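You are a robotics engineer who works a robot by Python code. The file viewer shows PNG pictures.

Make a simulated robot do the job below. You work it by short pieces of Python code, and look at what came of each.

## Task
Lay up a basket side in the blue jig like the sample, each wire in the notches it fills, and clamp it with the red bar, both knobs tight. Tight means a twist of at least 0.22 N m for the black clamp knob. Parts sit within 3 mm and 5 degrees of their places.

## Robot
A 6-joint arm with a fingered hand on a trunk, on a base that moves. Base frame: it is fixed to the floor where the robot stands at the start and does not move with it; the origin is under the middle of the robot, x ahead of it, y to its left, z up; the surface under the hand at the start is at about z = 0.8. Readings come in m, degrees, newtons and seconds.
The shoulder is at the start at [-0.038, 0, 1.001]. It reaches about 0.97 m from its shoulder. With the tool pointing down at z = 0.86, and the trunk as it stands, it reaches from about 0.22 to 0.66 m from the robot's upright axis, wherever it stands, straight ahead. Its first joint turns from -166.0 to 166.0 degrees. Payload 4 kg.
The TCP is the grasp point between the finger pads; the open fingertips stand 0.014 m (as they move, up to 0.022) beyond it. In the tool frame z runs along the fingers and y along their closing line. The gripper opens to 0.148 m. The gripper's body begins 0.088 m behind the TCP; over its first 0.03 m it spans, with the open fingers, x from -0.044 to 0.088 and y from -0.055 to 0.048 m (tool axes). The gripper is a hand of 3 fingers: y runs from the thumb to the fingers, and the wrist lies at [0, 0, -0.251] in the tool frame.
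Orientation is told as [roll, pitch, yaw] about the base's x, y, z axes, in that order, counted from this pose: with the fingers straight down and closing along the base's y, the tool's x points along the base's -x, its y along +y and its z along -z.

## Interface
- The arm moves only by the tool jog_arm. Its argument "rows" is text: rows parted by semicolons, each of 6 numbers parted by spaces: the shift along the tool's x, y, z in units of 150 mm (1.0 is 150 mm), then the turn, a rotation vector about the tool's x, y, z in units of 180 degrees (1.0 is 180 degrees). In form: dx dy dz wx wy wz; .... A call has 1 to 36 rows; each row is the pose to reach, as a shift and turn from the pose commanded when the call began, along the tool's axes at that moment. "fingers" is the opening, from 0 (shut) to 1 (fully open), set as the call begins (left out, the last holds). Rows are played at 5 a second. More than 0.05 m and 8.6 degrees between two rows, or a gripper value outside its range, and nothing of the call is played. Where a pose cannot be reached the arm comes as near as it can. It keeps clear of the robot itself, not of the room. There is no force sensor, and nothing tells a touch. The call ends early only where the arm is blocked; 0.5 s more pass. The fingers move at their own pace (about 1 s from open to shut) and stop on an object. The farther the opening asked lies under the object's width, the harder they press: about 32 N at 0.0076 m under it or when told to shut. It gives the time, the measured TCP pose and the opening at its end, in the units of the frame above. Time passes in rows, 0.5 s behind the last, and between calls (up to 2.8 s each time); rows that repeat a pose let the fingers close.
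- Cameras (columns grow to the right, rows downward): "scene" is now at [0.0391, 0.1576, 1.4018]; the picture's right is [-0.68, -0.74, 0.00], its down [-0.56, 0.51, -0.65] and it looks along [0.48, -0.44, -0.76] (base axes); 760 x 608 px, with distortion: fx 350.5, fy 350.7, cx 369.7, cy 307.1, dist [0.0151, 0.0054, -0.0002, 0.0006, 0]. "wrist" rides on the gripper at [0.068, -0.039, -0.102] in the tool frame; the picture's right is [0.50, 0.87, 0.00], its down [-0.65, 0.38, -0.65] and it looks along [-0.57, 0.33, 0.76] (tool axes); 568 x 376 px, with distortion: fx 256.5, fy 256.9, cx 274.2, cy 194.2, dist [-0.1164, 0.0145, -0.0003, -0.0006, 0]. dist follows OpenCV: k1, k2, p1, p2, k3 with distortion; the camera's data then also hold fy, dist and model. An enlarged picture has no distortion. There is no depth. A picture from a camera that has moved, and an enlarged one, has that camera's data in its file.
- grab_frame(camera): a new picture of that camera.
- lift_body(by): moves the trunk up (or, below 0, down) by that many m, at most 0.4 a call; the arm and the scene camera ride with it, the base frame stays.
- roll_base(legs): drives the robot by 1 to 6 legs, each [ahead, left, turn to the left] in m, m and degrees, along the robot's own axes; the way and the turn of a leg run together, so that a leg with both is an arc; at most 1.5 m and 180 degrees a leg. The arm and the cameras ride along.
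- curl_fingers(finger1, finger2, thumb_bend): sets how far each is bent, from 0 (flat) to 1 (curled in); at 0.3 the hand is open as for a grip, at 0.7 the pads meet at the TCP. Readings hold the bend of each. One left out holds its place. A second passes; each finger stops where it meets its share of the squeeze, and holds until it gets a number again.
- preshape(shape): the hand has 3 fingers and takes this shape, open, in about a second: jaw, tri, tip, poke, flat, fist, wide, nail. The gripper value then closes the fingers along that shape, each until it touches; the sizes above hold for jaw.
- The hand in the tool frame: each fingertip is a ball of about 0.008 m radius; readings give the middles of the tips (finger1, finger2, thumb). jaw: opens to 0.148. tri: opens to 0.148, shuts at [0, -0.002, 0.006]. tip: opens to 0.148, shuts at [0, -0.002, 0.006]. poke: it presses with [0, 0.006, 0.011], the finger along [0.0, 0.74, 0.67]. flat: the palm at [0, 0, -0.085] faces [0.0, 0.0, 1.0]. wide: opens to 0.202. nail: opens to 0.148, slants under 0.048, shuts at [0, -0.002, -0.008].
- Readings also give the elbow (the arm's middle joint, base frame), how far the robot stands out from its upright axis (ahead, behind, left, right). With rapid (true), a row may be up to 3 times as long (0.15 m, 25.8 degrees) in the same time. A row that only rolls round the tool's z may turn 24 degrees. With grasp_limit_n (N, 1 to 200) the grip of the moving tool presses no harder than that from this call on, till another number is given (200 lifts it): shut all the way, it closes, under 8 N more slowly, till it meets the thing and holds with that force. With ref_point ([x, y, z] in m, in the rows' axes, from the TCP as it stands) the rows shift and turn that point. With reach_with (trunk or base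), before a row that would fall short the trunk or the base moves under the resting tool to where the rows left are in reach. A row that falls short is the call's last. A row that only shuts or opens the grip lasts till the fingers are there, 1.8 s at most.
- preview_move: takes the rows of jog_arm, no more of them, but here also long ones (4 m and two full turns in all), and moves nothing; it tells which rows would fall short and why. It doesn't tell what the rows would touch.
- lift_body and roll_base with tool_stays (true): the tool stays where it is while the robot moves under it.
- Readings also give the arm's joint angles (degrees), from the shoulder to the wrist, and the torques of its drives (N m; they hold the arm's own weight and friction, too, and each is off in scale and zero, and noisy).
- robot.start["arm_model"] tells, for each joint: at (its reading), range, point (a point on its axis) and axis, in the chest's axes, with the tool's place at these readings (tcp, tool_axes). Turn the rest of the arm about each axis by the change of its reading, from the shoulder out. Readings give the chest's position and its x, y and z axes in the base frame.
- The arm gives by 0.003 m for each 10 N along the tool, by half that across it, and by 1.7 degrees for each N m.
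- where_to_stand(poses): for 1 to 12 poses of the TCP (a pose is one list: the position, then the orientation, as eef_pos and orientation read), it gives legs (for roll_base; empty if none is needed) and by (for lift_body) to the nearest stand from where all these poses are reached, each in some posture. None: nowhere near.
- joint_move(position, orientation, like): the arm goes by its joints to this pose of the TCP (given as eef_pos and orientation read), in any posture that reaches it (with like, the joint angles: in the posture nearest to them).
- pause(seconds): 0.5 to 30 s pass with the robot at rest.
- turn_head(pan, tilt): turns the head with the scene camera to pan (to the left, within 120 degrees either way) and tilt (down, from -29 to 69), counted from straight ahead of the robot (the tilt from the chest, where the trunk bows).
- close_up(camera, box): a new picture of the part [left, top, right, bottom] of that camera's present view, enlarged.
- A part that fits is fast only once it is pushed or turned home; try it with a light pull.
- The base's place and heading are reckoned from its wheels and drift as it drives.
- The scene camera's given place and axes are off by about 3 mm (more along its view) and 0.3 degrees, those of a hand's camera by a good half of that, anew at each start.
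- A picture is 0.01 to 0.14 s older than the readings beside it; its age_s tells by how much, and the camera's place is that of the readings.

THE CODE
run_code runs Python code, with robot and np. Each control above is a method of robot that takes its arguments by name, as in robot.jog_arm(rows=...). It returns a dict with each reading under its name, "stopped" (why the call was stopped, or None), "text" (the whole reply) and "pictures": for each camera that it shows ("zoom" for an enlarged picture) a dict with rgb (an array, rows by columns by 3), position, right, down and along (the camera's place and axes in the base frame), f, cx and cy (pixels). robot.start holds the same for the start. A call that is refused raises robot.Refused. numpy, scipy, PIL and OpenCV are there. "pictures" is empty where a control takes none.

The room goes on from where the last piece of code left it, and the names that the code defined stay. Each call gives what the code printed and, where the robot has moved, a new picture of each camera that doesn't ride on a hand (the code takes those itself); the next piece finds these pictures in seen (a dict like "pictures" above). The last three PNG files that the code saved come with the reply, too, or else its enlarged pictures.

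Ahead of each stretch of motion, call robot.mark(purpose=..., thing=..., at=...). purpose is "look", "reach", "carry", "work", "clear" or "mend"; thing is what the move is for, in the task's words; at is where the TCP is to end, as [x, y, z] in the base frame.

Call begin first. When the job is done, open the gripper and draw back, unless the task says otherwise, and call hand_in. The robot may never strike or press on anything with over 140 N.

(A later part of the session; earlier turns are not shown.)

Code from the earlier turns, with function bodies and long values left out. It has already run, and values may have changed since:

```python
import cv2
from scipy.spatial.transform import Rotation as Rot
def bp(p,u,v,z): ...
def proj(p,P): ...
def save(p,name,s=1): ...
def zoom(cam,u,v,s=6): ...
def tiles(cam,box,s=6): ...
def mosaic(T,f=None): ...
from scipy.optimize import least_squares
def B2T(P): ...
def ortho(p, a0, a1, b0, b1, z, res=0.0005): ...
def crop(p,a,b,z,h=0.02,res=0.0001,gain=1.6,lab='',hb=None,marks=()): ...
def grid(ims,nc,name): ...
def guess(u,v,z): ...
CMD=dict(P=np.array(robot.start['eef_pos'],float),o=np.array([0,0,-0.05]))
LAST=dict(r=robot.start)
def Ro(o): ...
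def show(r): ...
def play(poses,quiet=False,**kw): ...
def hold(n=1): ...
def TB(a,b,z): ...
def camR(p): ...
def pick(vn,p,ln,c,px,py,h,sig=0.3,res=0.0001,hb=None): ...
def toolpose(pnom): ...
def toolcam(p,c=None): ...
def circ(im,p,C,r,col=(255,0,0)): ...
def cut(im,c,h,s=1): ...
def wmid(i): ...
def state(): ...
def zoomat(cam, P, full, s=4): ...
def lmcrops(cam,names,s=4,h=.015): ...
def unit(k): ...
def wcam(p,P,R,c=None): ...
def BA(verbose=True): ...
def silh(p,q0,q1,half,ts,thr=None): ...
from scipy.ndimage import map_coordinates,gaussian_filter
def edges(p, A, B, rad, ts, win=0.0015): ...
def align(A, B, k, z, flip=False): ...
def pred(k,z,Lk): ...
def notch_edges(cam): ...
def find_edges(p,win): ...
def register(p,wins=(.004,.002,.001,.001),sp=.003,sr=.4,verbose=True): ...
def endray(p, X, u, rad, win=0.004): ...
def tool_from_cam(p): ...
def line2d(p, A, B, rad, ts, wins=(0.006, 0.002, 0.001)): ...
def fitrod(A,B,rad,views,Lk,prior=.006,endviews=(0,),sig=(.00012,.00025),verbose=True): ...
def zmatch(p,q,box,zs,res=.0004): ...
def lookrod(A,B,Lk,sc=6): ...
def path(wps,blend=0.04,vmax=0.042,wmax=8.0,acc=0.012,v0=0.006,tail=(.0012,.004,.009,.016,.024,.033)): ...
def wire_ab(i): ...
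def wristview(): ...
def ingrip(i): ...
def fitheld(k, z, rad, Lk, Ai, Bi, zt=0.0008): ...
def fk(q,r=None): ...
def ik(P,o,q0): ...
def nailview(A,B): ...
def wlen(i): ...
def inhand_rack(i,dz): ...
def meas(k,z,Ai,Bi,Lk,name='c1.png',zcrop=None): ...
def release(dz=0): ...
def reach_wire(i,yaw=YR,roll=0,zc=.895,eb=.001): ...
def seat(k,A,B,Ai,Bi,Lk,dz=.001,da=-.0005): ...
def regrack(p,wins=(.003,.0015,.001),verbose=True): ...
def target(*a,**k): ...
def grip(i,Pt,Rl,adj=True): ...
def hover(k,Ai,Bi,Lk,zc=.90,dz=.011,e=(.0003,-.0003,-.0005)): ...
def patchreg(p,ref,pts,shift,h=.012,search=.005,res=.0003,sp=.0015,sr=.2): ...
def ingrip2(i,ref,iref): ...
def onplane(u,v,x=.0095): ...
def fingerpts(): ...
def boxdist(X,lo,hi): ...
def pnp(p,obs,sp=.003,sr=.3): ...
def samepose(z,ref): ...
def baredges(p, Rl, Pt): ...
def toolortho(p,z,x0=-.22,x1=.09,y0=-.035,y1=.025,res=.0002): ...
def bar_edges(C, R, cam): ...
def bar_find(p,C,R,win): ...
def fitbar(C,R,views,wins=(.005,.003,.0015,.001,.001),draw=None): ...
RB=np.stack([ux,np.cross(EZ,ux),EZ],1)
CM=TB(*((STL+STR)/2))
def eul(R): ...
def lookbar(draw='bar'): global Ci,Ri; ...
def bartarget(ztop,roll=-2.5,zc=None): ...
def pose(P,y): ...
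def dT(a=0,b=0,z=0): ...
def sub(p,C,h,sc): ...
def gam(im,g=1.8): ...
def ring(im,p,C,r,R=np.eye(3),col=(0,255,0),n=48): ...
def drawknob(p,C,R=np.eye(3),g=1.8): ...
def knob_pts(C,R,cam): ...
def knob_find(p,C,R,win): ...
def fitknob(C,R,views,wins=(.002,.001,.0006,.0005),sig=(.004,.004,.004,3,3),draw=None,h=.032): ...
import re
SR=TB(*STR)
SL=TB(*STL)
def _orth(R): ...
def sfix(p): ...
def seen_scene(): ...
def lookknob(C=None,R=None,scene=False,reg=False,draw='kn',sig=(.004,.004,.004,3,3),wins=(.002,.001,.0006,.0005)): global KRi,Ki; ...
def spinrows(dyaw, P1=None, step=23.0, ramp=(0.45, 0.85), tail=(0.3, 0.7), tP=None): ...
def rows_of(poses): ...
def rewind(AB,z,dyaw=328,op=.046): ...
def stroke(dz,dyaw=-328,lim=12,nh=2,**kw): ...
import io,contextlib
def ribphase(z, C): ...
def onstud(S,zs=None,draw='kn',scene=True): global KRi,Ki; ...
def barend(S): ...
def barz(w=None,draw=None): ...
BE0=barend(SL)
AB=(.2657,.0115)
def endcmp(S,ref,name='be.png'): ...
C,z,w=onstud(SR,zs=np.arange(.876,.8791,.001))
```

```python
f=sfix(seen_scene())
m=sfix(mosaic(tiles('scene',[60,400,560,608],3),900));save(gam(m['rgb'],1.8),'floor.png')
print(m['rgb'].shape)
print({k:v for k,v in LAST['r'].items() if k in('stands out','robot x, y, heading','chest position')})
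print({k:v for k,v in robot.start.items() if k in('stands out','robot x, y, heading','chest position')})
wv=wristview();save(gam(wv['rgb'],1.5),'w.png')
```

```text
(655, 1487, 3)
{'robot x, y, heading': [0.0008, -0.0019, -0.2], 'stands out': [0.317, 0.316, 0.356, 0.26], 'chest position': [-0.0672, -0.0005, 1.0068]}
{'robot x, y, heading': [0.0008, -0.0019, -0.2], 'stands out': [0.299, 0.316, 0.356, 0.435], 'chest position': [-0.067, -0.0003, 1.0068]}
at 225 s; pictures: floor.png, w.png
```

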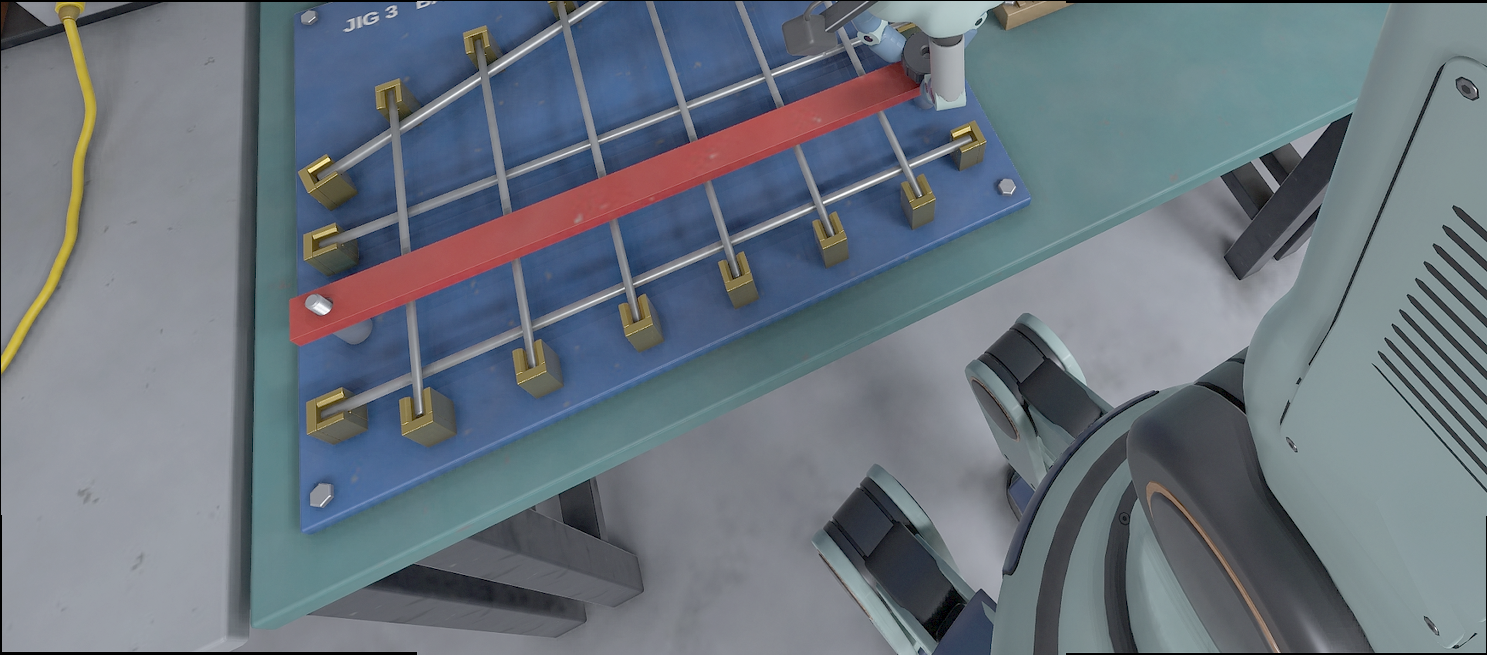

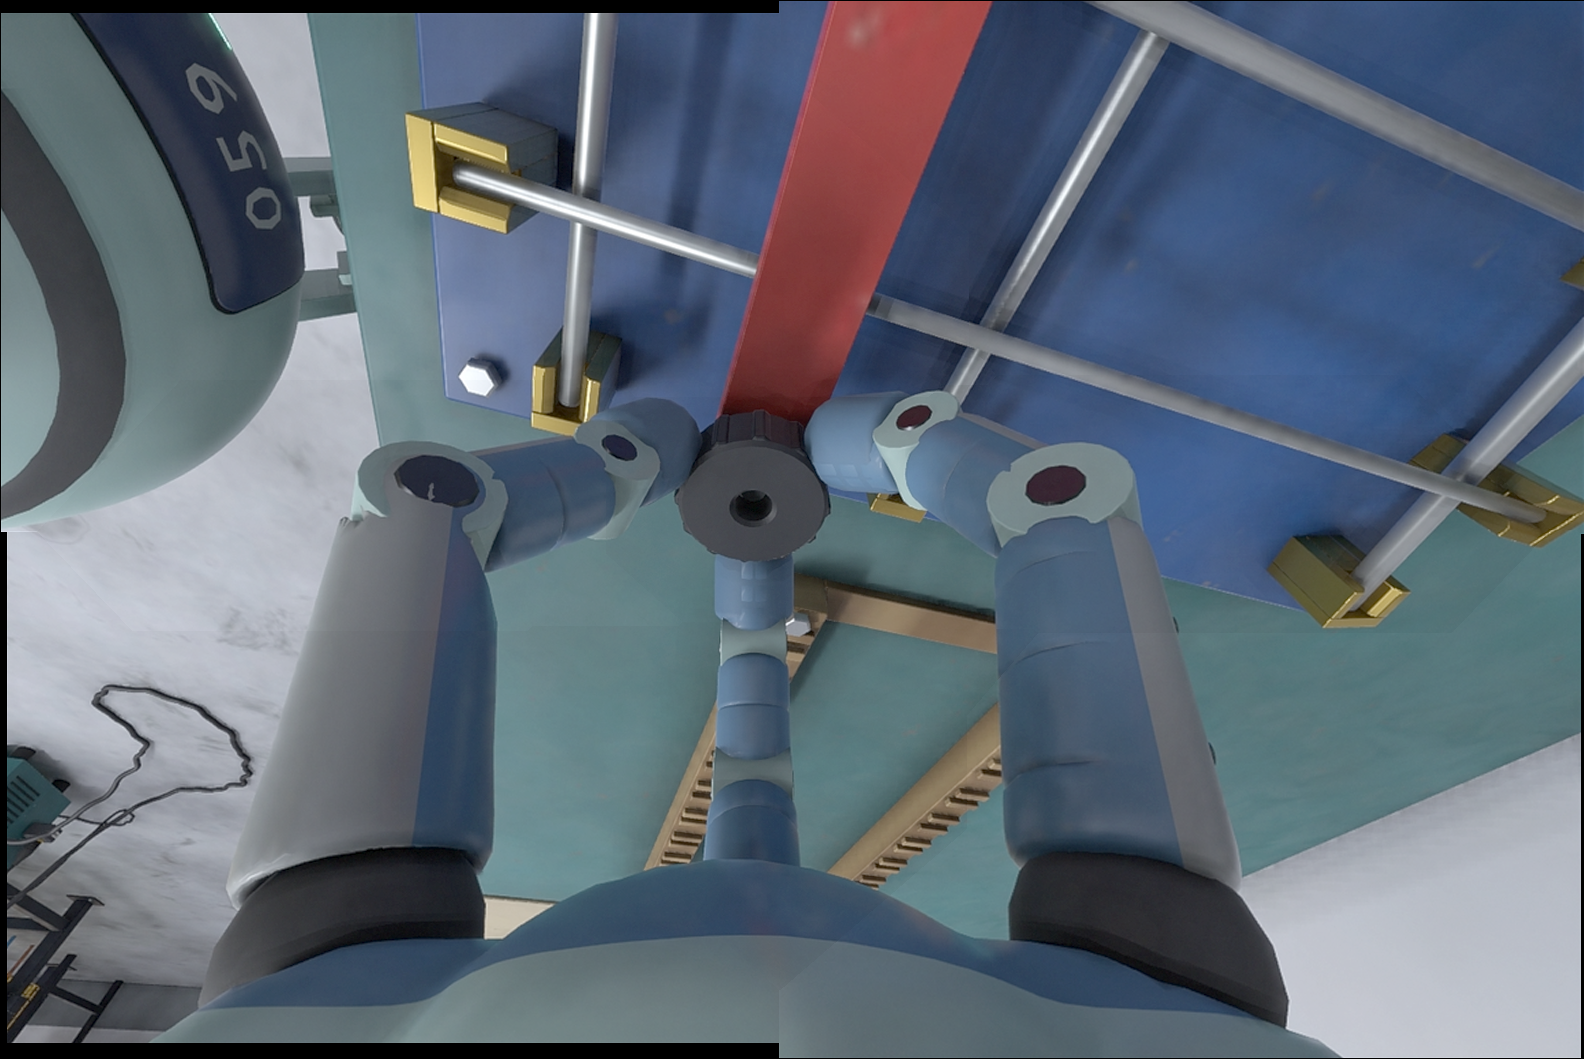

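```python
for nme,uv,zz in (('leg foot',(644,590),0),('leg foot2',(615,607),0),('leg2 foot',(585,622),0),('edge',(700,415),.8),('edge2',(1100,220),.8),('corner',(255,625),.8)):
    X=bp(m,*uv,zz);print(nme,X,B2T(X))
for zz in (.2,.35,.5,.6):
    print(zz,'kneeL',bp(m,815,540,zz),bp(m,878,466,zz),'kneeR',bp(m,1028,315,zz))
print('trunk',[B2T(bp(m,1050,480,zz)) for zz in (.75,.8,.85,.9)])
wv=register(wv);print('trunk wrist',[B2T(bp(wv,303,260,zz)) for zz in (.75,.8,.85,.9)])
KL=TB(.5850,.3928,.821)
for d in ((.03,.08),(.02,.08),(.025,.09),(.03,.06),(.02,.10)):
    d=np.array(d);print(d,'T',B2T(np.r_[d,0])[:2],'kL',np.linalg.norm(KL[:2]-d-[-.038,0]).round(3),'SR r',np.linalg.norm(SR[:2]-d).round(3),ik(KL-np.r_[d,0]+[0,0,.06],[0,0,-20],[-9,50,0,45,0,75,-60]).round(0))
```

```text
leg foot [0.3018 0.3295 0.    ] [0.1816 0.4082 0.    ]
leg foot2 [0.3116 0.3644 0.    ] [0.1799 0.4444 0.    ]
leg2 foot [0.3238 0.3985 0.    ] [0.1806 0.4807 0.    ]
edge [0.2014 0.1617 0.8   ] [0.1397 0.2173 0.8   ]
edge2 [ 0.1154 -0.1017  0.8   ] [ 0.1417 -0.0598  0.8   ]
corner [0.2778 0.3857 0.8   ] [0.141  0.4539 0.8   ]
0.2 kneeL [0.176  0.1447 0.2   ] [0.1805 0.0486 0.2   ] kneeR [ 0.173  -0.1976  0.2   ]
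0.35 kneeL [0.1594 0.146  0.35  ] [0.1633 0.0619 0.35  ] kneeR [ 0.1568 -0.1535  0.35  ]
0.5 kneeL [0.1428 0.1473 0.5   ] [0.1462 0.0752 0.5   ] kneeR [ 0.1405 -0.1094  0.5   ]
0.6 kneeL [0.1317 0.1482 0.6   ] [0.1347 0.0841 0.6   ] kneeR [ 0.1297 -0.0801  0.6   ]
trunk [array([0.0309, 0.0367, 0.75  ]), array([0.0279, 0.0462, 0.8   ]), array([0.0249, 0.0558, 0.85  ]), array([0.0218, 0.0653, 0.9   ])]
reg n 50 inl 49 notches 5 d mm [-0.98 -0.72 -0.18] deg [-0.17  0.27 -0.68] med 0.29
trunk wrist [array([ 0.0966, -0.0165,  0.75  ]), array([0.1291, 0.0058, 0.8   ]), array([0.1616, 0.0282, 0.85  ]), array([0.1942, 0.0505, 0.9   ])]
[0.03 0.08] T [0.0031 0.0854] kL 0.696 SR r 0.272 [ -9.  51.   0.  36.  -2.  82. -60.]
[0.02 0.08] T [-0.0064  0.0822] kL 0.706 SR r 0.281 [ -9.  55.  -0.  28.  -2.  86. -61.]
[0.025 0.09 ] T [-0.0048  0.0933] kL 0.699 SR r 0.282 [ -8.  52.   0.  34.  -2.  83. -61.]
[0.03 0.06] T [0.0094 0.0664] kL 0.699 SR r 0.262 [-11.  52.   0.  34.  -2.  83. -59.]
[0.02 0.1 ] T [-0.0128  0.1012] kL 0.703 SR r 0.292 [ -8.  54.  -0.  30.  -1.  85. -62.]
at 225 s; pictures: none, as the robot has not moved
```

```python
DB=np.array([.03,.08,0])
SREF=register(sfix(mosaic(tiles('scene',[120,270,430,540],4),1400)));SRAW=seen_scene()
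P0=CMD['P'].copy();y0=CMD['o'][2]
Pend=KL-DB+np.array([0,0,.042])
up=path([(P0+[0,0,.032],y0+4)],tail=(.008,.012),acc=.005,v0=.002)
robot.mark(purpose='clear',thing='clamp knob',at=[float(x) for x in P0+[0,0,.032]])
poses=[(P0+[0,0,.0005],CMD['o'].copy())]+path([(P0+[0,0,.042],y0+6),(TB(.50,.235,.905),-20),(Pend,5)],blend=[.025,.06],acc=.007,v0=.004)
for p_,o_ in poses: print(B2T(p_),o_.round(1))
print(robot.preview_move(rows=rows_of(poses))['text'])
f=sfix(seen_scene());print('box corner',B2T(bp(f,97,333,.8)),B2T(bp(f,86,300,.87)))
```

```text
reg n 198 inl 193 notches 17 d mm [-0.09 -0.57  0.07] deg [-0.02 -0.03  0.02] med 0.24
[0.2657 0.0115 0.8782] [   0.    0. -123.]
[0.2657 0.0115 0.8817] [   0.     0.  -122.4]
[0.2657 0.0115 0.8927] [   0.     0.  -120.9]
[0.2673 0.013  0.9096] [   0.     0.  -117.8]
[0.2754 0.0208 0.9189] [   0.    0. -113.]
[0.29   0.0347 0.9182] [   0.     0.  -106.9]
[0.308  0.0518 0.917 ] [  0.    0.  -99.5]
[0.3273 0.0702 0.9158] [  0.    0.  -91.5]
[0.3466 0.0886 0.9146] [  0.    0.  -83.5]
[0.3659 0.1071 0.9134] [  0.    0.  -75.5]
[0.3852 0.1255 0.9122] [  0.    0.  -67.5]
[0.4045 0.1439 0.911 ] [  0.    0.  -59.5]
[0.4238 0.1623 0.9098] [  0.    0.  -51.6]
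[0.4431 0.1807 0.9086] [  0.    0.  -43.6]
[0.4624 0.1991 0.9074] [  0.    0.  -35.6]
[0.482  0.2177 0.9056] [  0.    0.  -27.6]
[0.5037 0.2378 0.9002] [  0.    0.  -19.6]
[0.5277 0.2595 0.8906] [  0.    0.  -11.6]
[0.5481 0.2775 0.8803] [ 0.   0.  -5.3]
[0.5631 0.2908 0.8727] [ 0.   0.  -0.7]
[0.5731 0.2996 0.8675] [0.  0.  2.3]
[0.5787 0.3045 0.8647] [0. 0. 4.]
[0.5812 0.3068 0.8634] [0.  0.  4.8]
[0.5819 0.3074 0.863 ] [0. 0. 5.]
every row is in reach
fingertips at the last pose, as now bent (base frame): [[0.628, 0.116, 0.858], [0.666, 0.12, 0.857], [0.651, 0.086, 0.857]]
box corner [0.6324 0.5012 0.8   ] [0.6586 0.4854 0.87  ]
at 225 s; pictures: scene, 1270_zoom.png, 1271_zoom.png, 1272_zoom.png
```

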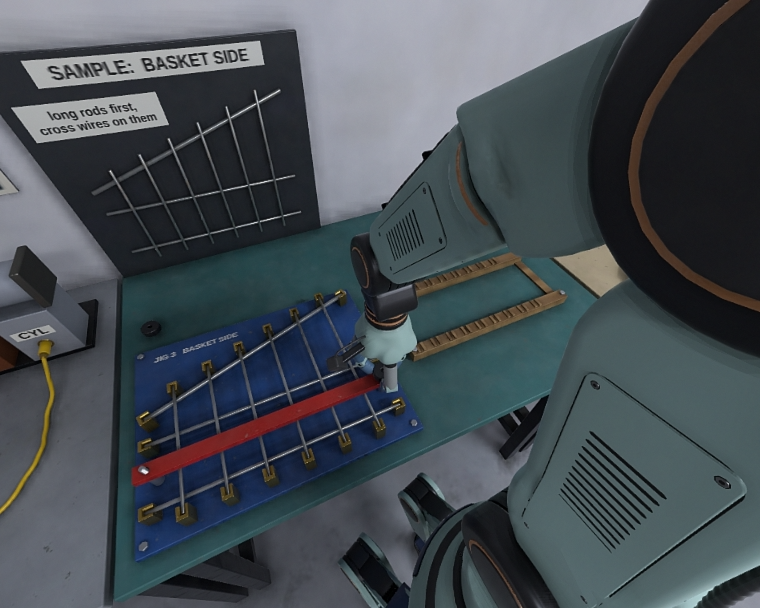

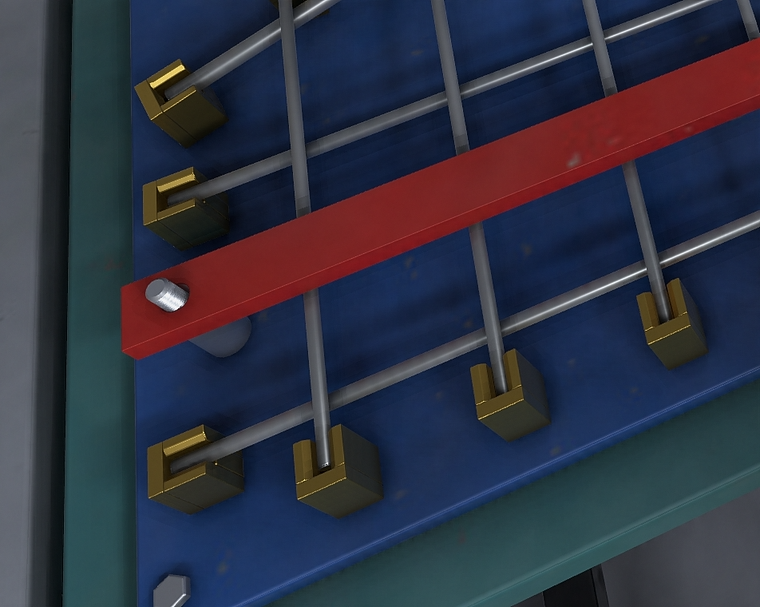

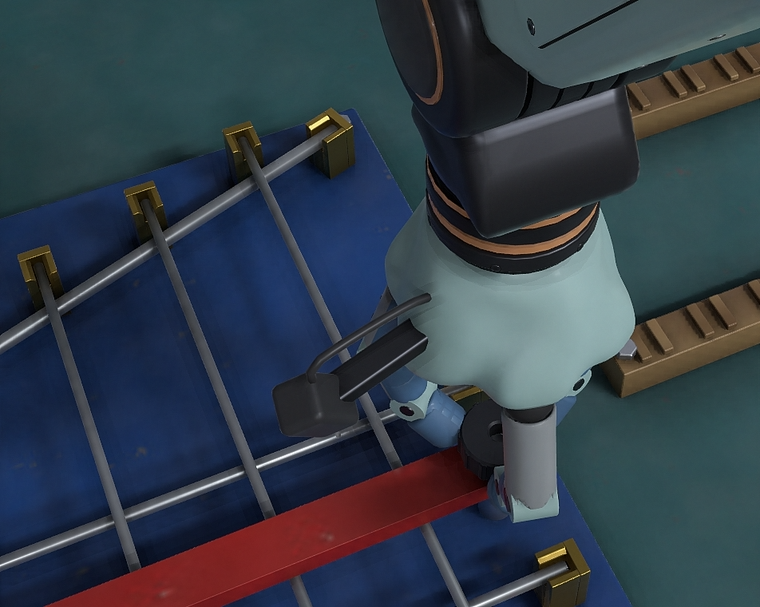

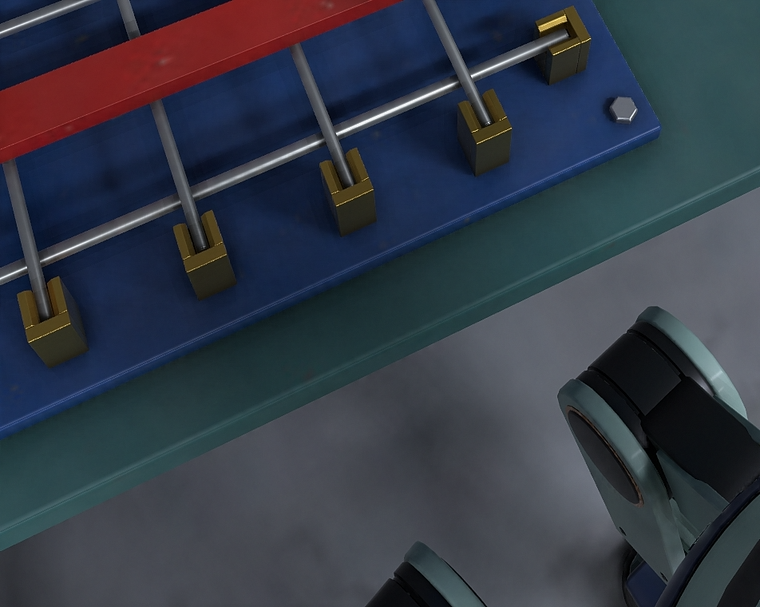

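```python
im=ortho(SREF,.15,.52,-.02,.43,.8415,.0003);save(gam(im,1.6),'o.png')
sm=sfix(mosaic(tiles('scene',[10,20,320,290],3),1100));save(gam(sm['rgb'],1.5),'sample.png')
```

```text
at 225 s; pictures: o.png, sample.png
```

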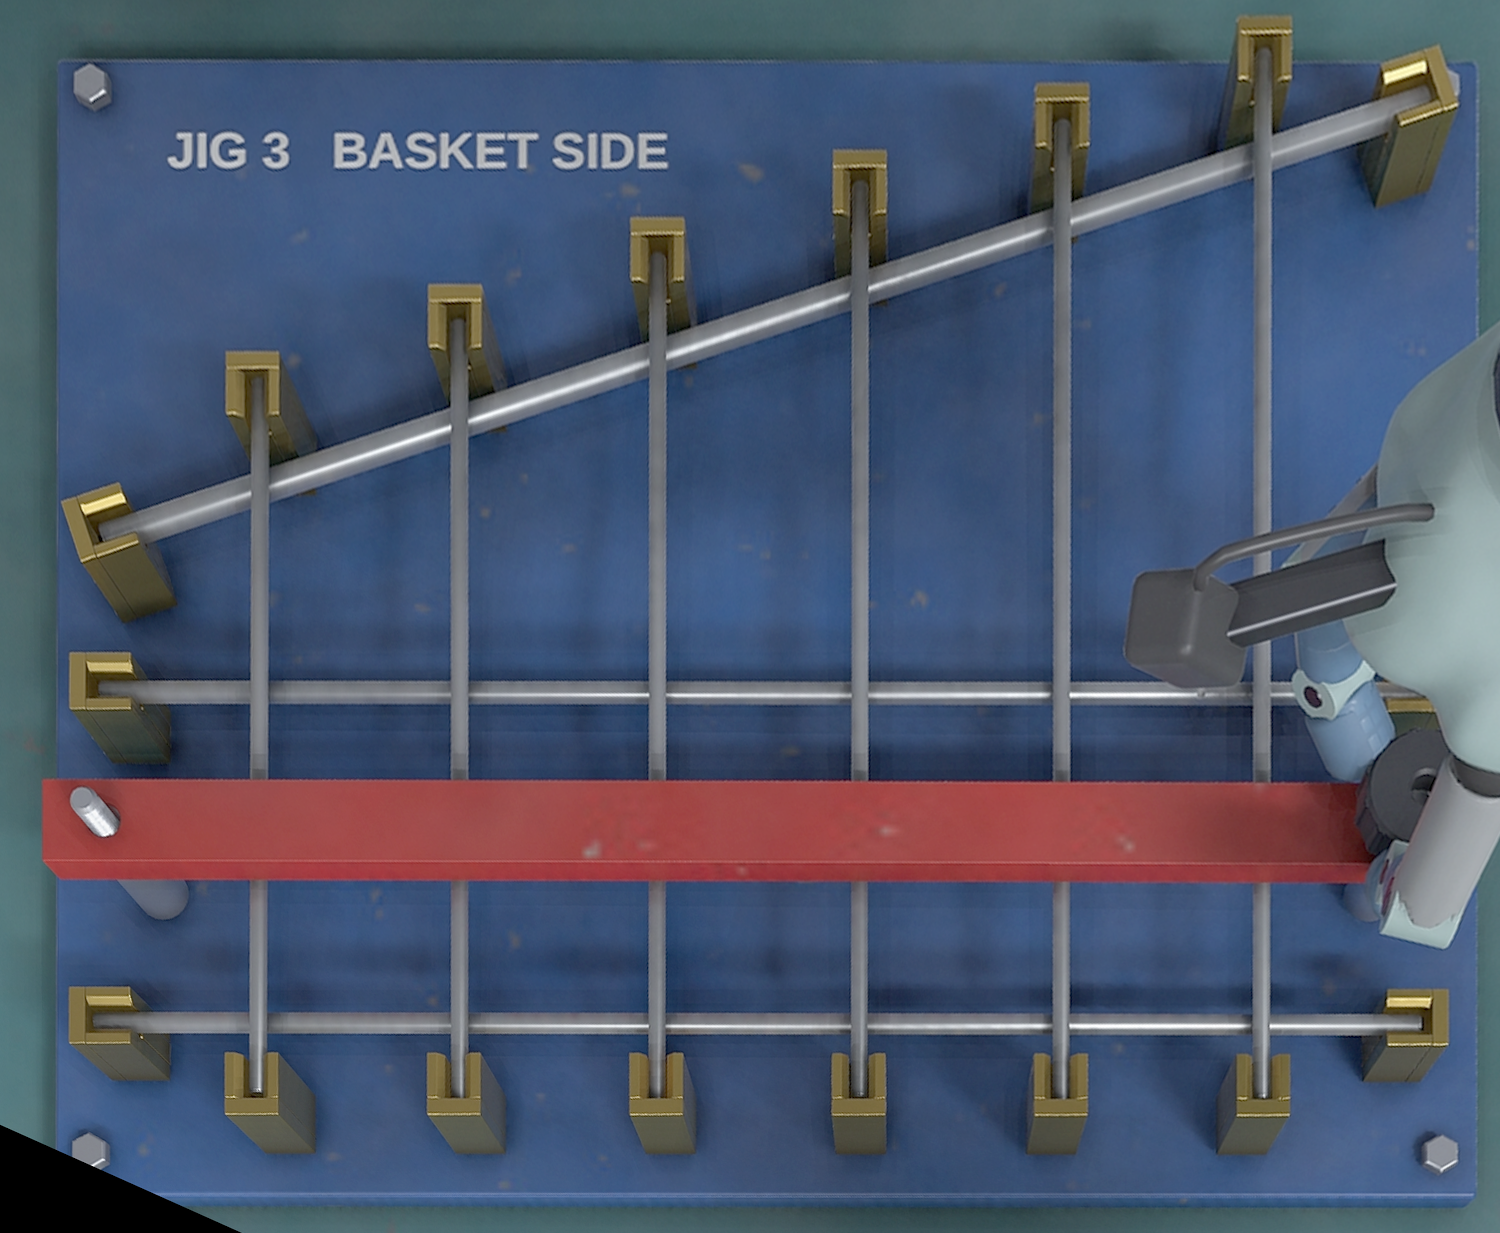

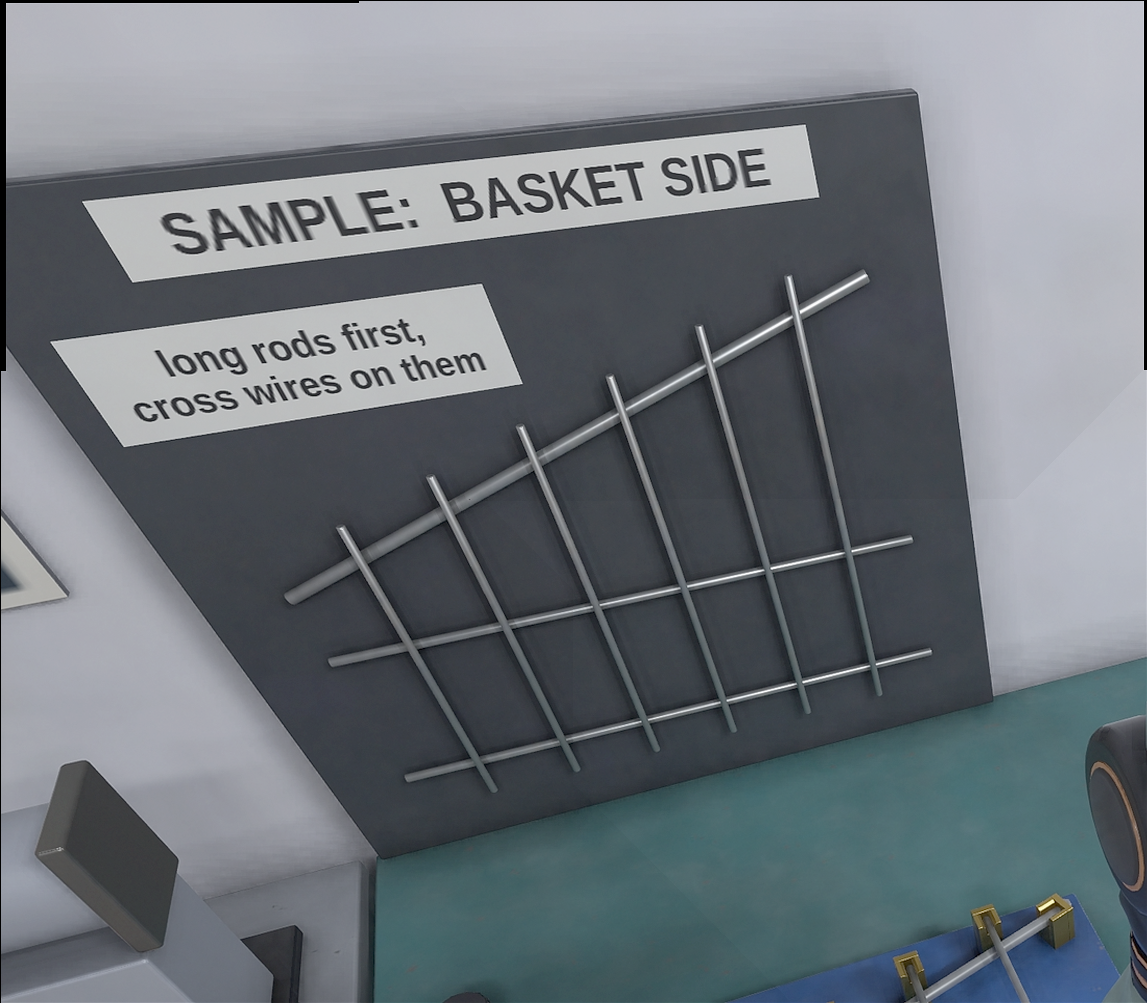

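```python
robot.mark(purpose='reach',thing='clamp knob',at=[float(x) for x in KL])
play(poses,fingers=.056/.148)
SA=register(sfix(mosaic(tiles('scene',[120,270,430,540],4),1400)));SA0=sfix(seen_scene());rA=LAST['r']
r=robot.roll_base(legs=[[.03,.08,0]]);LAST['r']=r;print(r['text'])
```

```text
t 231.6 T [0.5811 0.3086 0.8648] err mm [-0.8  1.2  1.8] ori [0.0, 0.0, 4.8] open 0.0562 stop None
  q [-9.4, 51.0, 0.0, 38.7, -1.9, 79.2, -85.2] tau [-0.69, -26.38, -0.46, -7.06, -0.05, 0.13, 0.06] tips [[0.0313, 0.0177, 0.0071], [-0.0313, 0.0182, 0.0072], [-0.0005, -0.0357, 0.0059]] chest [-0.067, -0.0003, 1.0068]
reg n 130 inl 126 notches 11 d mm [-0.76 -0.76 -0.29] deg [ 0.02 -0.06  0.04] med 0.34
time: 232.8
eef_pos: [0.681, 0.1888, 0.8635]
orientation: [0.0, 0.0, 5.3]
opening: 0.0562
shape: tri
bend: [0.55, 0.55, 0.55]
fingertips: [[0.0313, 0.0177, 0.0071], [-0.0313, 0.0182, 0.0072], [-0.0005, -0.0357, 0.0059]]
joint angles: [-9.4, 51.1, 0.0, 38.5, -1.8, 79.3, -85.7]
joint torques: [0.38, -26.66, -0.32, -6.96, -0.08, 0.17, 0.06]
elbow: [0.3367, 0.1327, 1.1401]
trunk travel left (down, up): [-0.15, 0.167]
robot x, y, heading: [0.0277, 0.0827, -0.1]
stands out: [0.715, 0.315, 0.358, 0.26]
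chest position: [-0.0369, 0.0823, 1.0069]
chest axes: [[0.9804, -0.0003, -0.1968], [0.0, 1.0, -0.0015], [0.1968, 0.0015, 0.9804]]
head pan, tilt: [-42.4, 49.4]
at 233 s; pictures: scene, 1283_zoom.png, 1284_zoom.png, 1285_zoom.png
```

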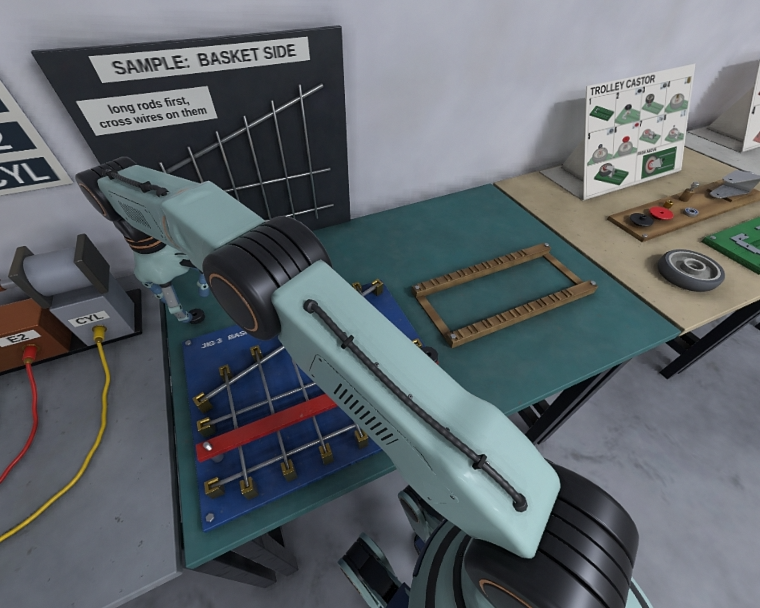

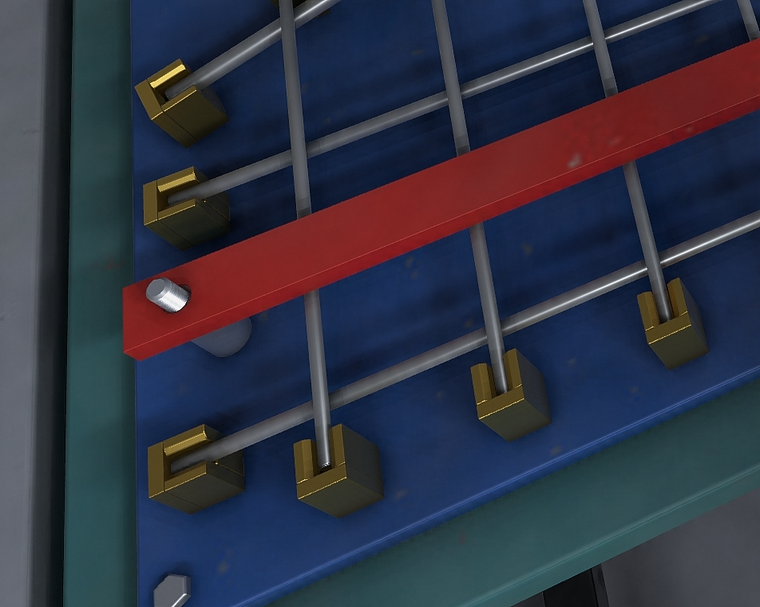

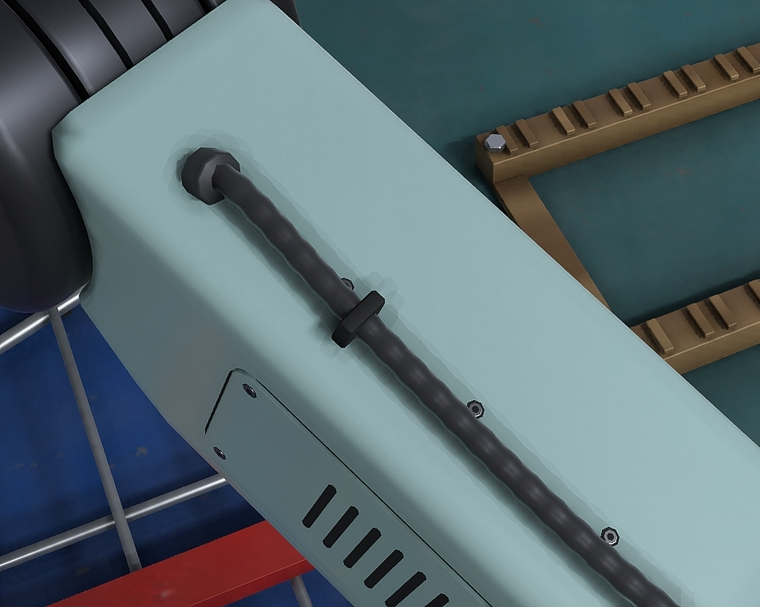

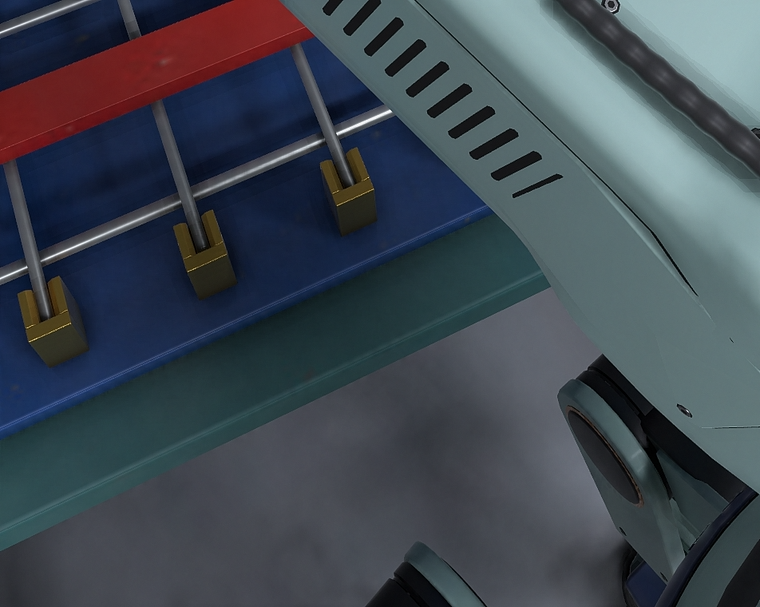

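```python
def applyG(p,g):
    Rz=Rot.from_euler('z',g[2]).as_matrix();c=np.array([.03,.08,0]);q=dict(p)
    q.update(position=Rz@(np.array(p['position'])-c)+c+[g[0],g[1],0],right=Rz@p['right'],down=Rz@p['down'],along=Rz@p['along']);return q
def regplanar(p0,wins=(.006,.004,.002,.001,.001)):
    g=np.zeros(3);p=p0
    for win in wins:
        E=find_edges(p,win);p0['_g']=p['_g']
        X=np.array([e[0] for e in E]);T=np.array([e[1] for e in E]);U=np.array([e[2] for e in E])
        def f(x):
            q=applyG(p0,x);a_=proj(q,X);t=proj(q,X+T*.001)-a_;t/=np.linalg.norm(t,axis=1)[:,None];d=U-a_
            return (d[:,0]*t[:,1]-d[:,1]*t[:,0])/.7
        s=least_squares(f,g,x_scale=.001,loss='cauchy',f_scale=1.5);g=s.x;p=applyG(p0,g)
    print('planar n',len(E),'inl',int((np.abs(s.fun)<2).sum()),'med',np.median(np.abs(s.fun)).round(2),'g mm',np.round(g[:2]*1e3,2),'deg',np.degrees(g[2]).round(2))
    return g
sfix0=sfix
SBraw=sfix0(mosaic(tiles('scene',[160,270,450,530],4),1400))
print(SBraw['position'],SA0['position'],SBraw['along'],SA0['along'])
G=regplanar(SBraw)
gA=regplanar({**SA,**{k:SA0[k] for k in('position','right','down','along')}})
def sfix(p): return applyG(sfix0(p),G)
SB=register(applyG(SBraw,G))
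def G2(P): return applyG({'position':np.array(P,float),'right':np.zeros(3),'down':np.zeros(3),'along':np.zeros(3)},G)['position']
print('tcp true by reading',B2T(G2(LAST['r']['eef_pos'])))
# rigid planar displacement of the robot
a0=np.arctan2(*SA0['along'][1::-1]);a1=np.arctan2(*applyG(SBraw,G)['along'][1::-1]);dth=a1-a0
Rz=Rot.from_euler('z',dth).as_matrix();Pn=Rz@(CMD['P']-SA0['position'])+applyG(SBraw,G)['position'];Pn[2]=CMD['P'][2]
print('dyaw',np.degrees(dth),'cmd moved',B2T(Pn))
```

```text
[0.074  0.2388 1.4009] [0.0432 0.1556 1.4012] [ 0.4791 -0.4455 -0.7563] [ 0.4794 -0.4444 -0.7567]
planar n 130 inl 124 med 0.38 g mm [ 0.14 -1.24] deg 0.07
planar n 127 inl 123 med 0.32 g mm [-0.17 -0.16] deg 0.02
reg n 133 inl 127 notches 12 d mm [-0.21 -0.52  0.55] deg [-0.02 -0.03  0.02] med 0.32
tcp true by reading [0.586  0.3947 0.8635]
dyaw -0.015882176500563464 cmd moved [0.5851 0.3948 0.863 ]
at 233 s; pictures: 1290_zoom.png, 1291_zoom.png, 1292_zoom.png
```

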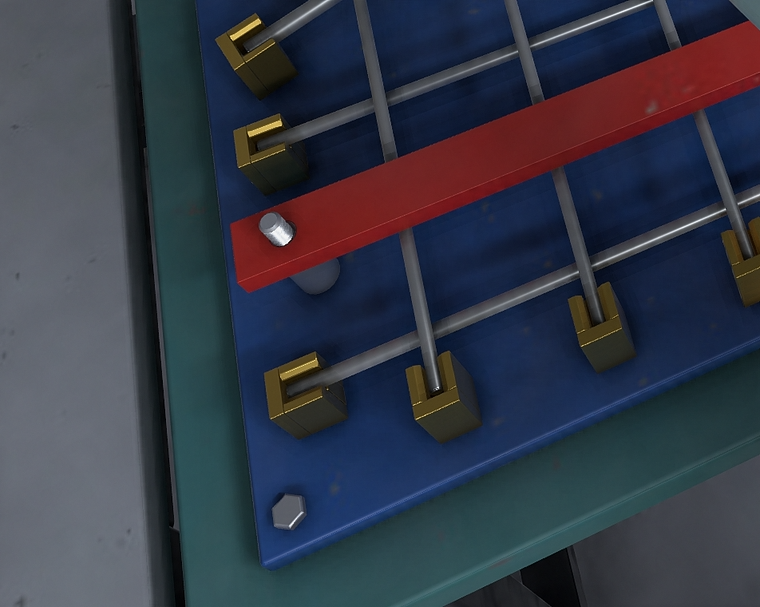

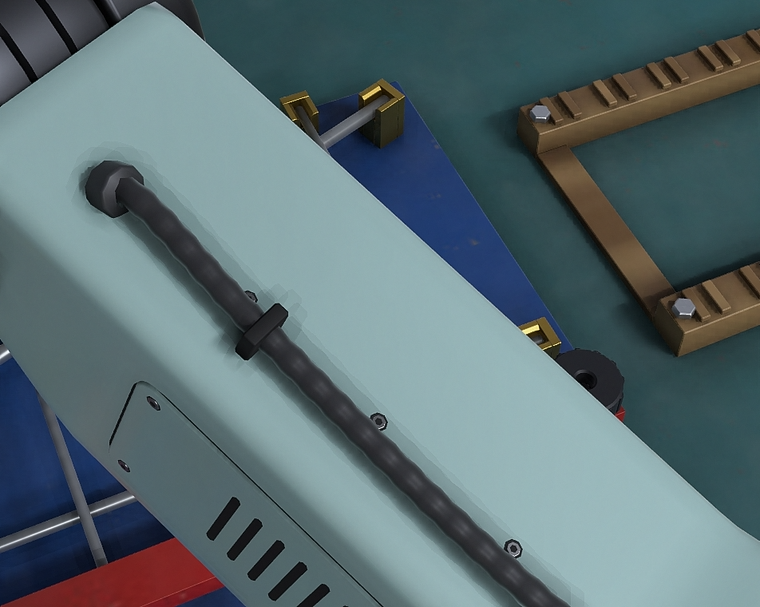

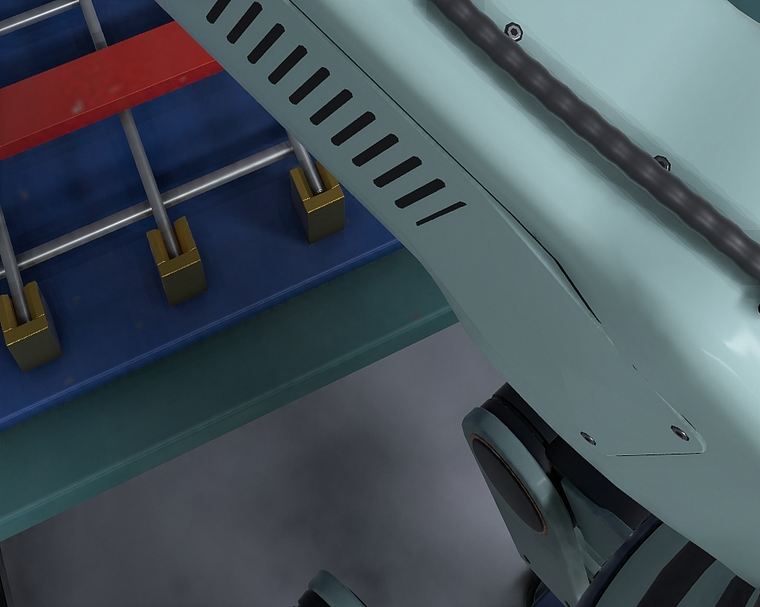

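```python
CMD['P']=Pn.copy()
w=wristview();save(gam(w['rgb'],1.4),'w.png')
f=robot.grab_frame(camera='wrist')['pictures']['wrist']
zw=samepose(zoom('wrist',*proj(toolcam(f),np.array([0,0,.042]))[0],3),w)
Pt,Rl=tool_from_cam(w);best=None
for dx in (-.002,0,.002):
    for dy in (-.002,0,.002):
        with contextlib.redirect_stdout(io.StringIO()) as o:
            try: C1,R1=fitknob(KL+[dx,dy,0],np.eye(3),[zw],sig=(.004,.004,.001,.3,.3))
            except Exception: continue
        inl=int(re.search(r'inl (\d+)',o.getvalue()).group(1))
        if best is None or inl>best[0]: best=(inl,C1)
C1,R1=fitknob(best[1],np.eye(3),[zw],wins=(.001,.0005),sig=(.004,.004,.002,.3,.3),draw='kn')
ck=Rl.T@(C1-Pt);print(B2T(C1),ck)
```

```text
knob edges [{'hole': 28, 'rim': 53, 'top': 18}] inl 83 med 0.43
[0.5846 0.3926 0.8195] [ 0.002  -0.0022  0.0427]
at 233 s; pictures: w.png, kn.png
```

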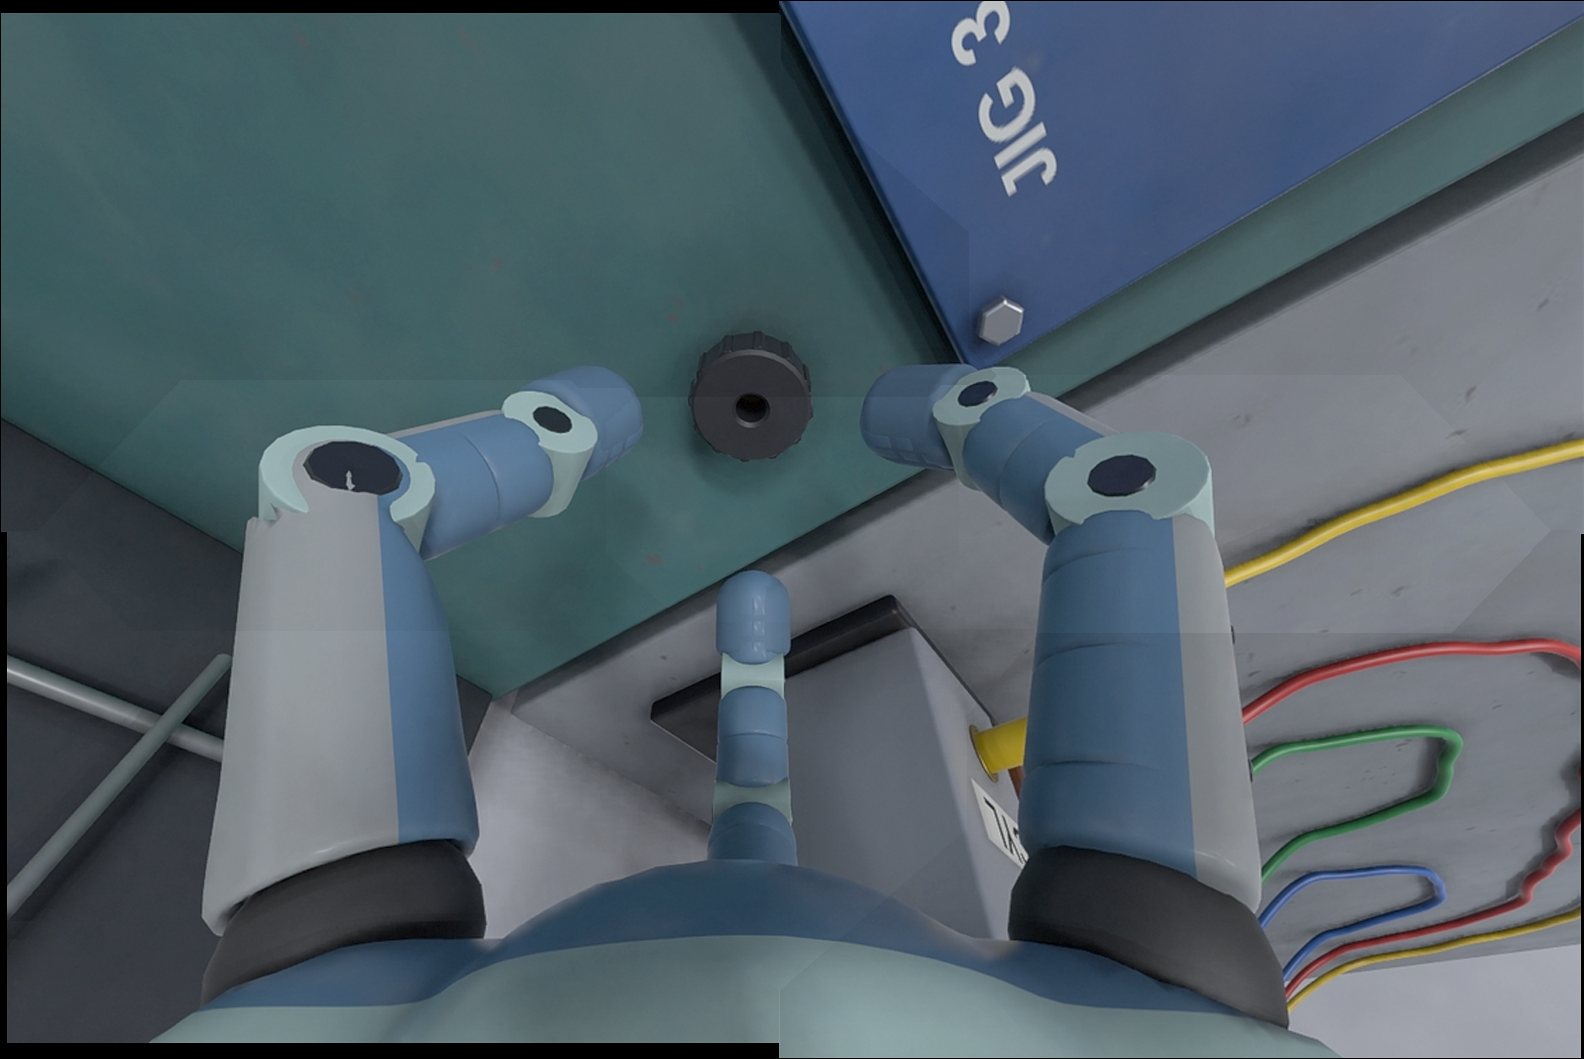

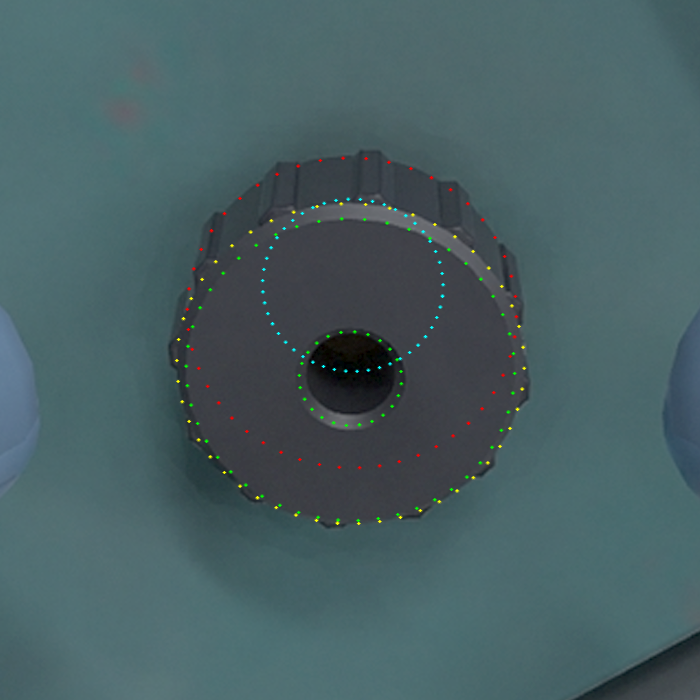

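```python
Pg=CMD['P']+Ro(CMD['o'])@np.array([.0016,-.0024,.0422])
robot.mark(purpose='reach',thing='clamp knob',at=[float(x) for x in Pg])
play(path([(Pg,5)],tail=(.0015,.005,.009,.012)),fingers=.048/.148)
r=play(hold(3),fingers=0,grasp_limit_n=12)
Ki=np.array([0,0,-.001]);KRi=np.diag([1.,-1,-1])
_=lookknob()
for y in (95,100,105,110): print(y,ik(SL+[0,0,.01],[0,0,y],[-30,15,0,110,-8,50,-160]).round(1))
```

```text
t 234.2 T [0.5837 0.3908 0.8225] err mm [-0.9 -1.1  1.7] ori [0.1, 0.0, 5.2] open 0.0483 stop None
  q [-9.0, 52.3, 0.0, 43.0, -1.8, 73.5, -85.9] tau [-0.89, -26.97, -0.26, -7.08, -0.11, 0.14, 0.06] tips [[0.0276, 0.0155, 0.0058], [-0.028, 0.0158, 0.0058], [0.0005, -0.0322, 0.0055]] chest [-0.037, 0.0813, 1.007]
t 235.8 T [0.5847 0.3925 0.8214] err mm [0.1 0.6 0.6] ori [0.1, 0.0, 5.2] open 0.0288 stop None
  q [-9.0, 52.3, 0.0, 43.0, -1.8, 73.5, -85.9] tau [-0.33, -27.13, -0.41, -6.87, -0.03, 0.1, 0.06] tips [[0.019, 0.0108, 0.0053], [-0.0188, 0.0098, 0.0061], [0.0005, -0.0219, 0.0059]] chest [-0.037, 0.0813, 1.007]
knob edges [{'hole': 28, 'rim': 39, 'top': 12}] inl 68 med 0.64
knob [0.586  0.3933 0.8182] axis deg [-1.5 -0.9] in tool mm [-1.16  0.19  1.76] tilt in tool [ 1.8 -0.2] TCP [0.585  0.3926 0.82  ] true-cmd [ 0.4  0.7 -0.8]
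95 [ -30.5    9.5    0.   114.2   -7.8   46.8 -149.6]
100 [ -30.5    9.5   -0.   114.2   -7.8   46.8 -154.6]
105 [ -30.5    9.5   -0.   114.2   -7.8   46.8 -159.6]
110 [ -30.5    9.5   -0.   114.2   -7.8   46.8 -164.6]
at 236 s; pictures: scene, kn.png
```

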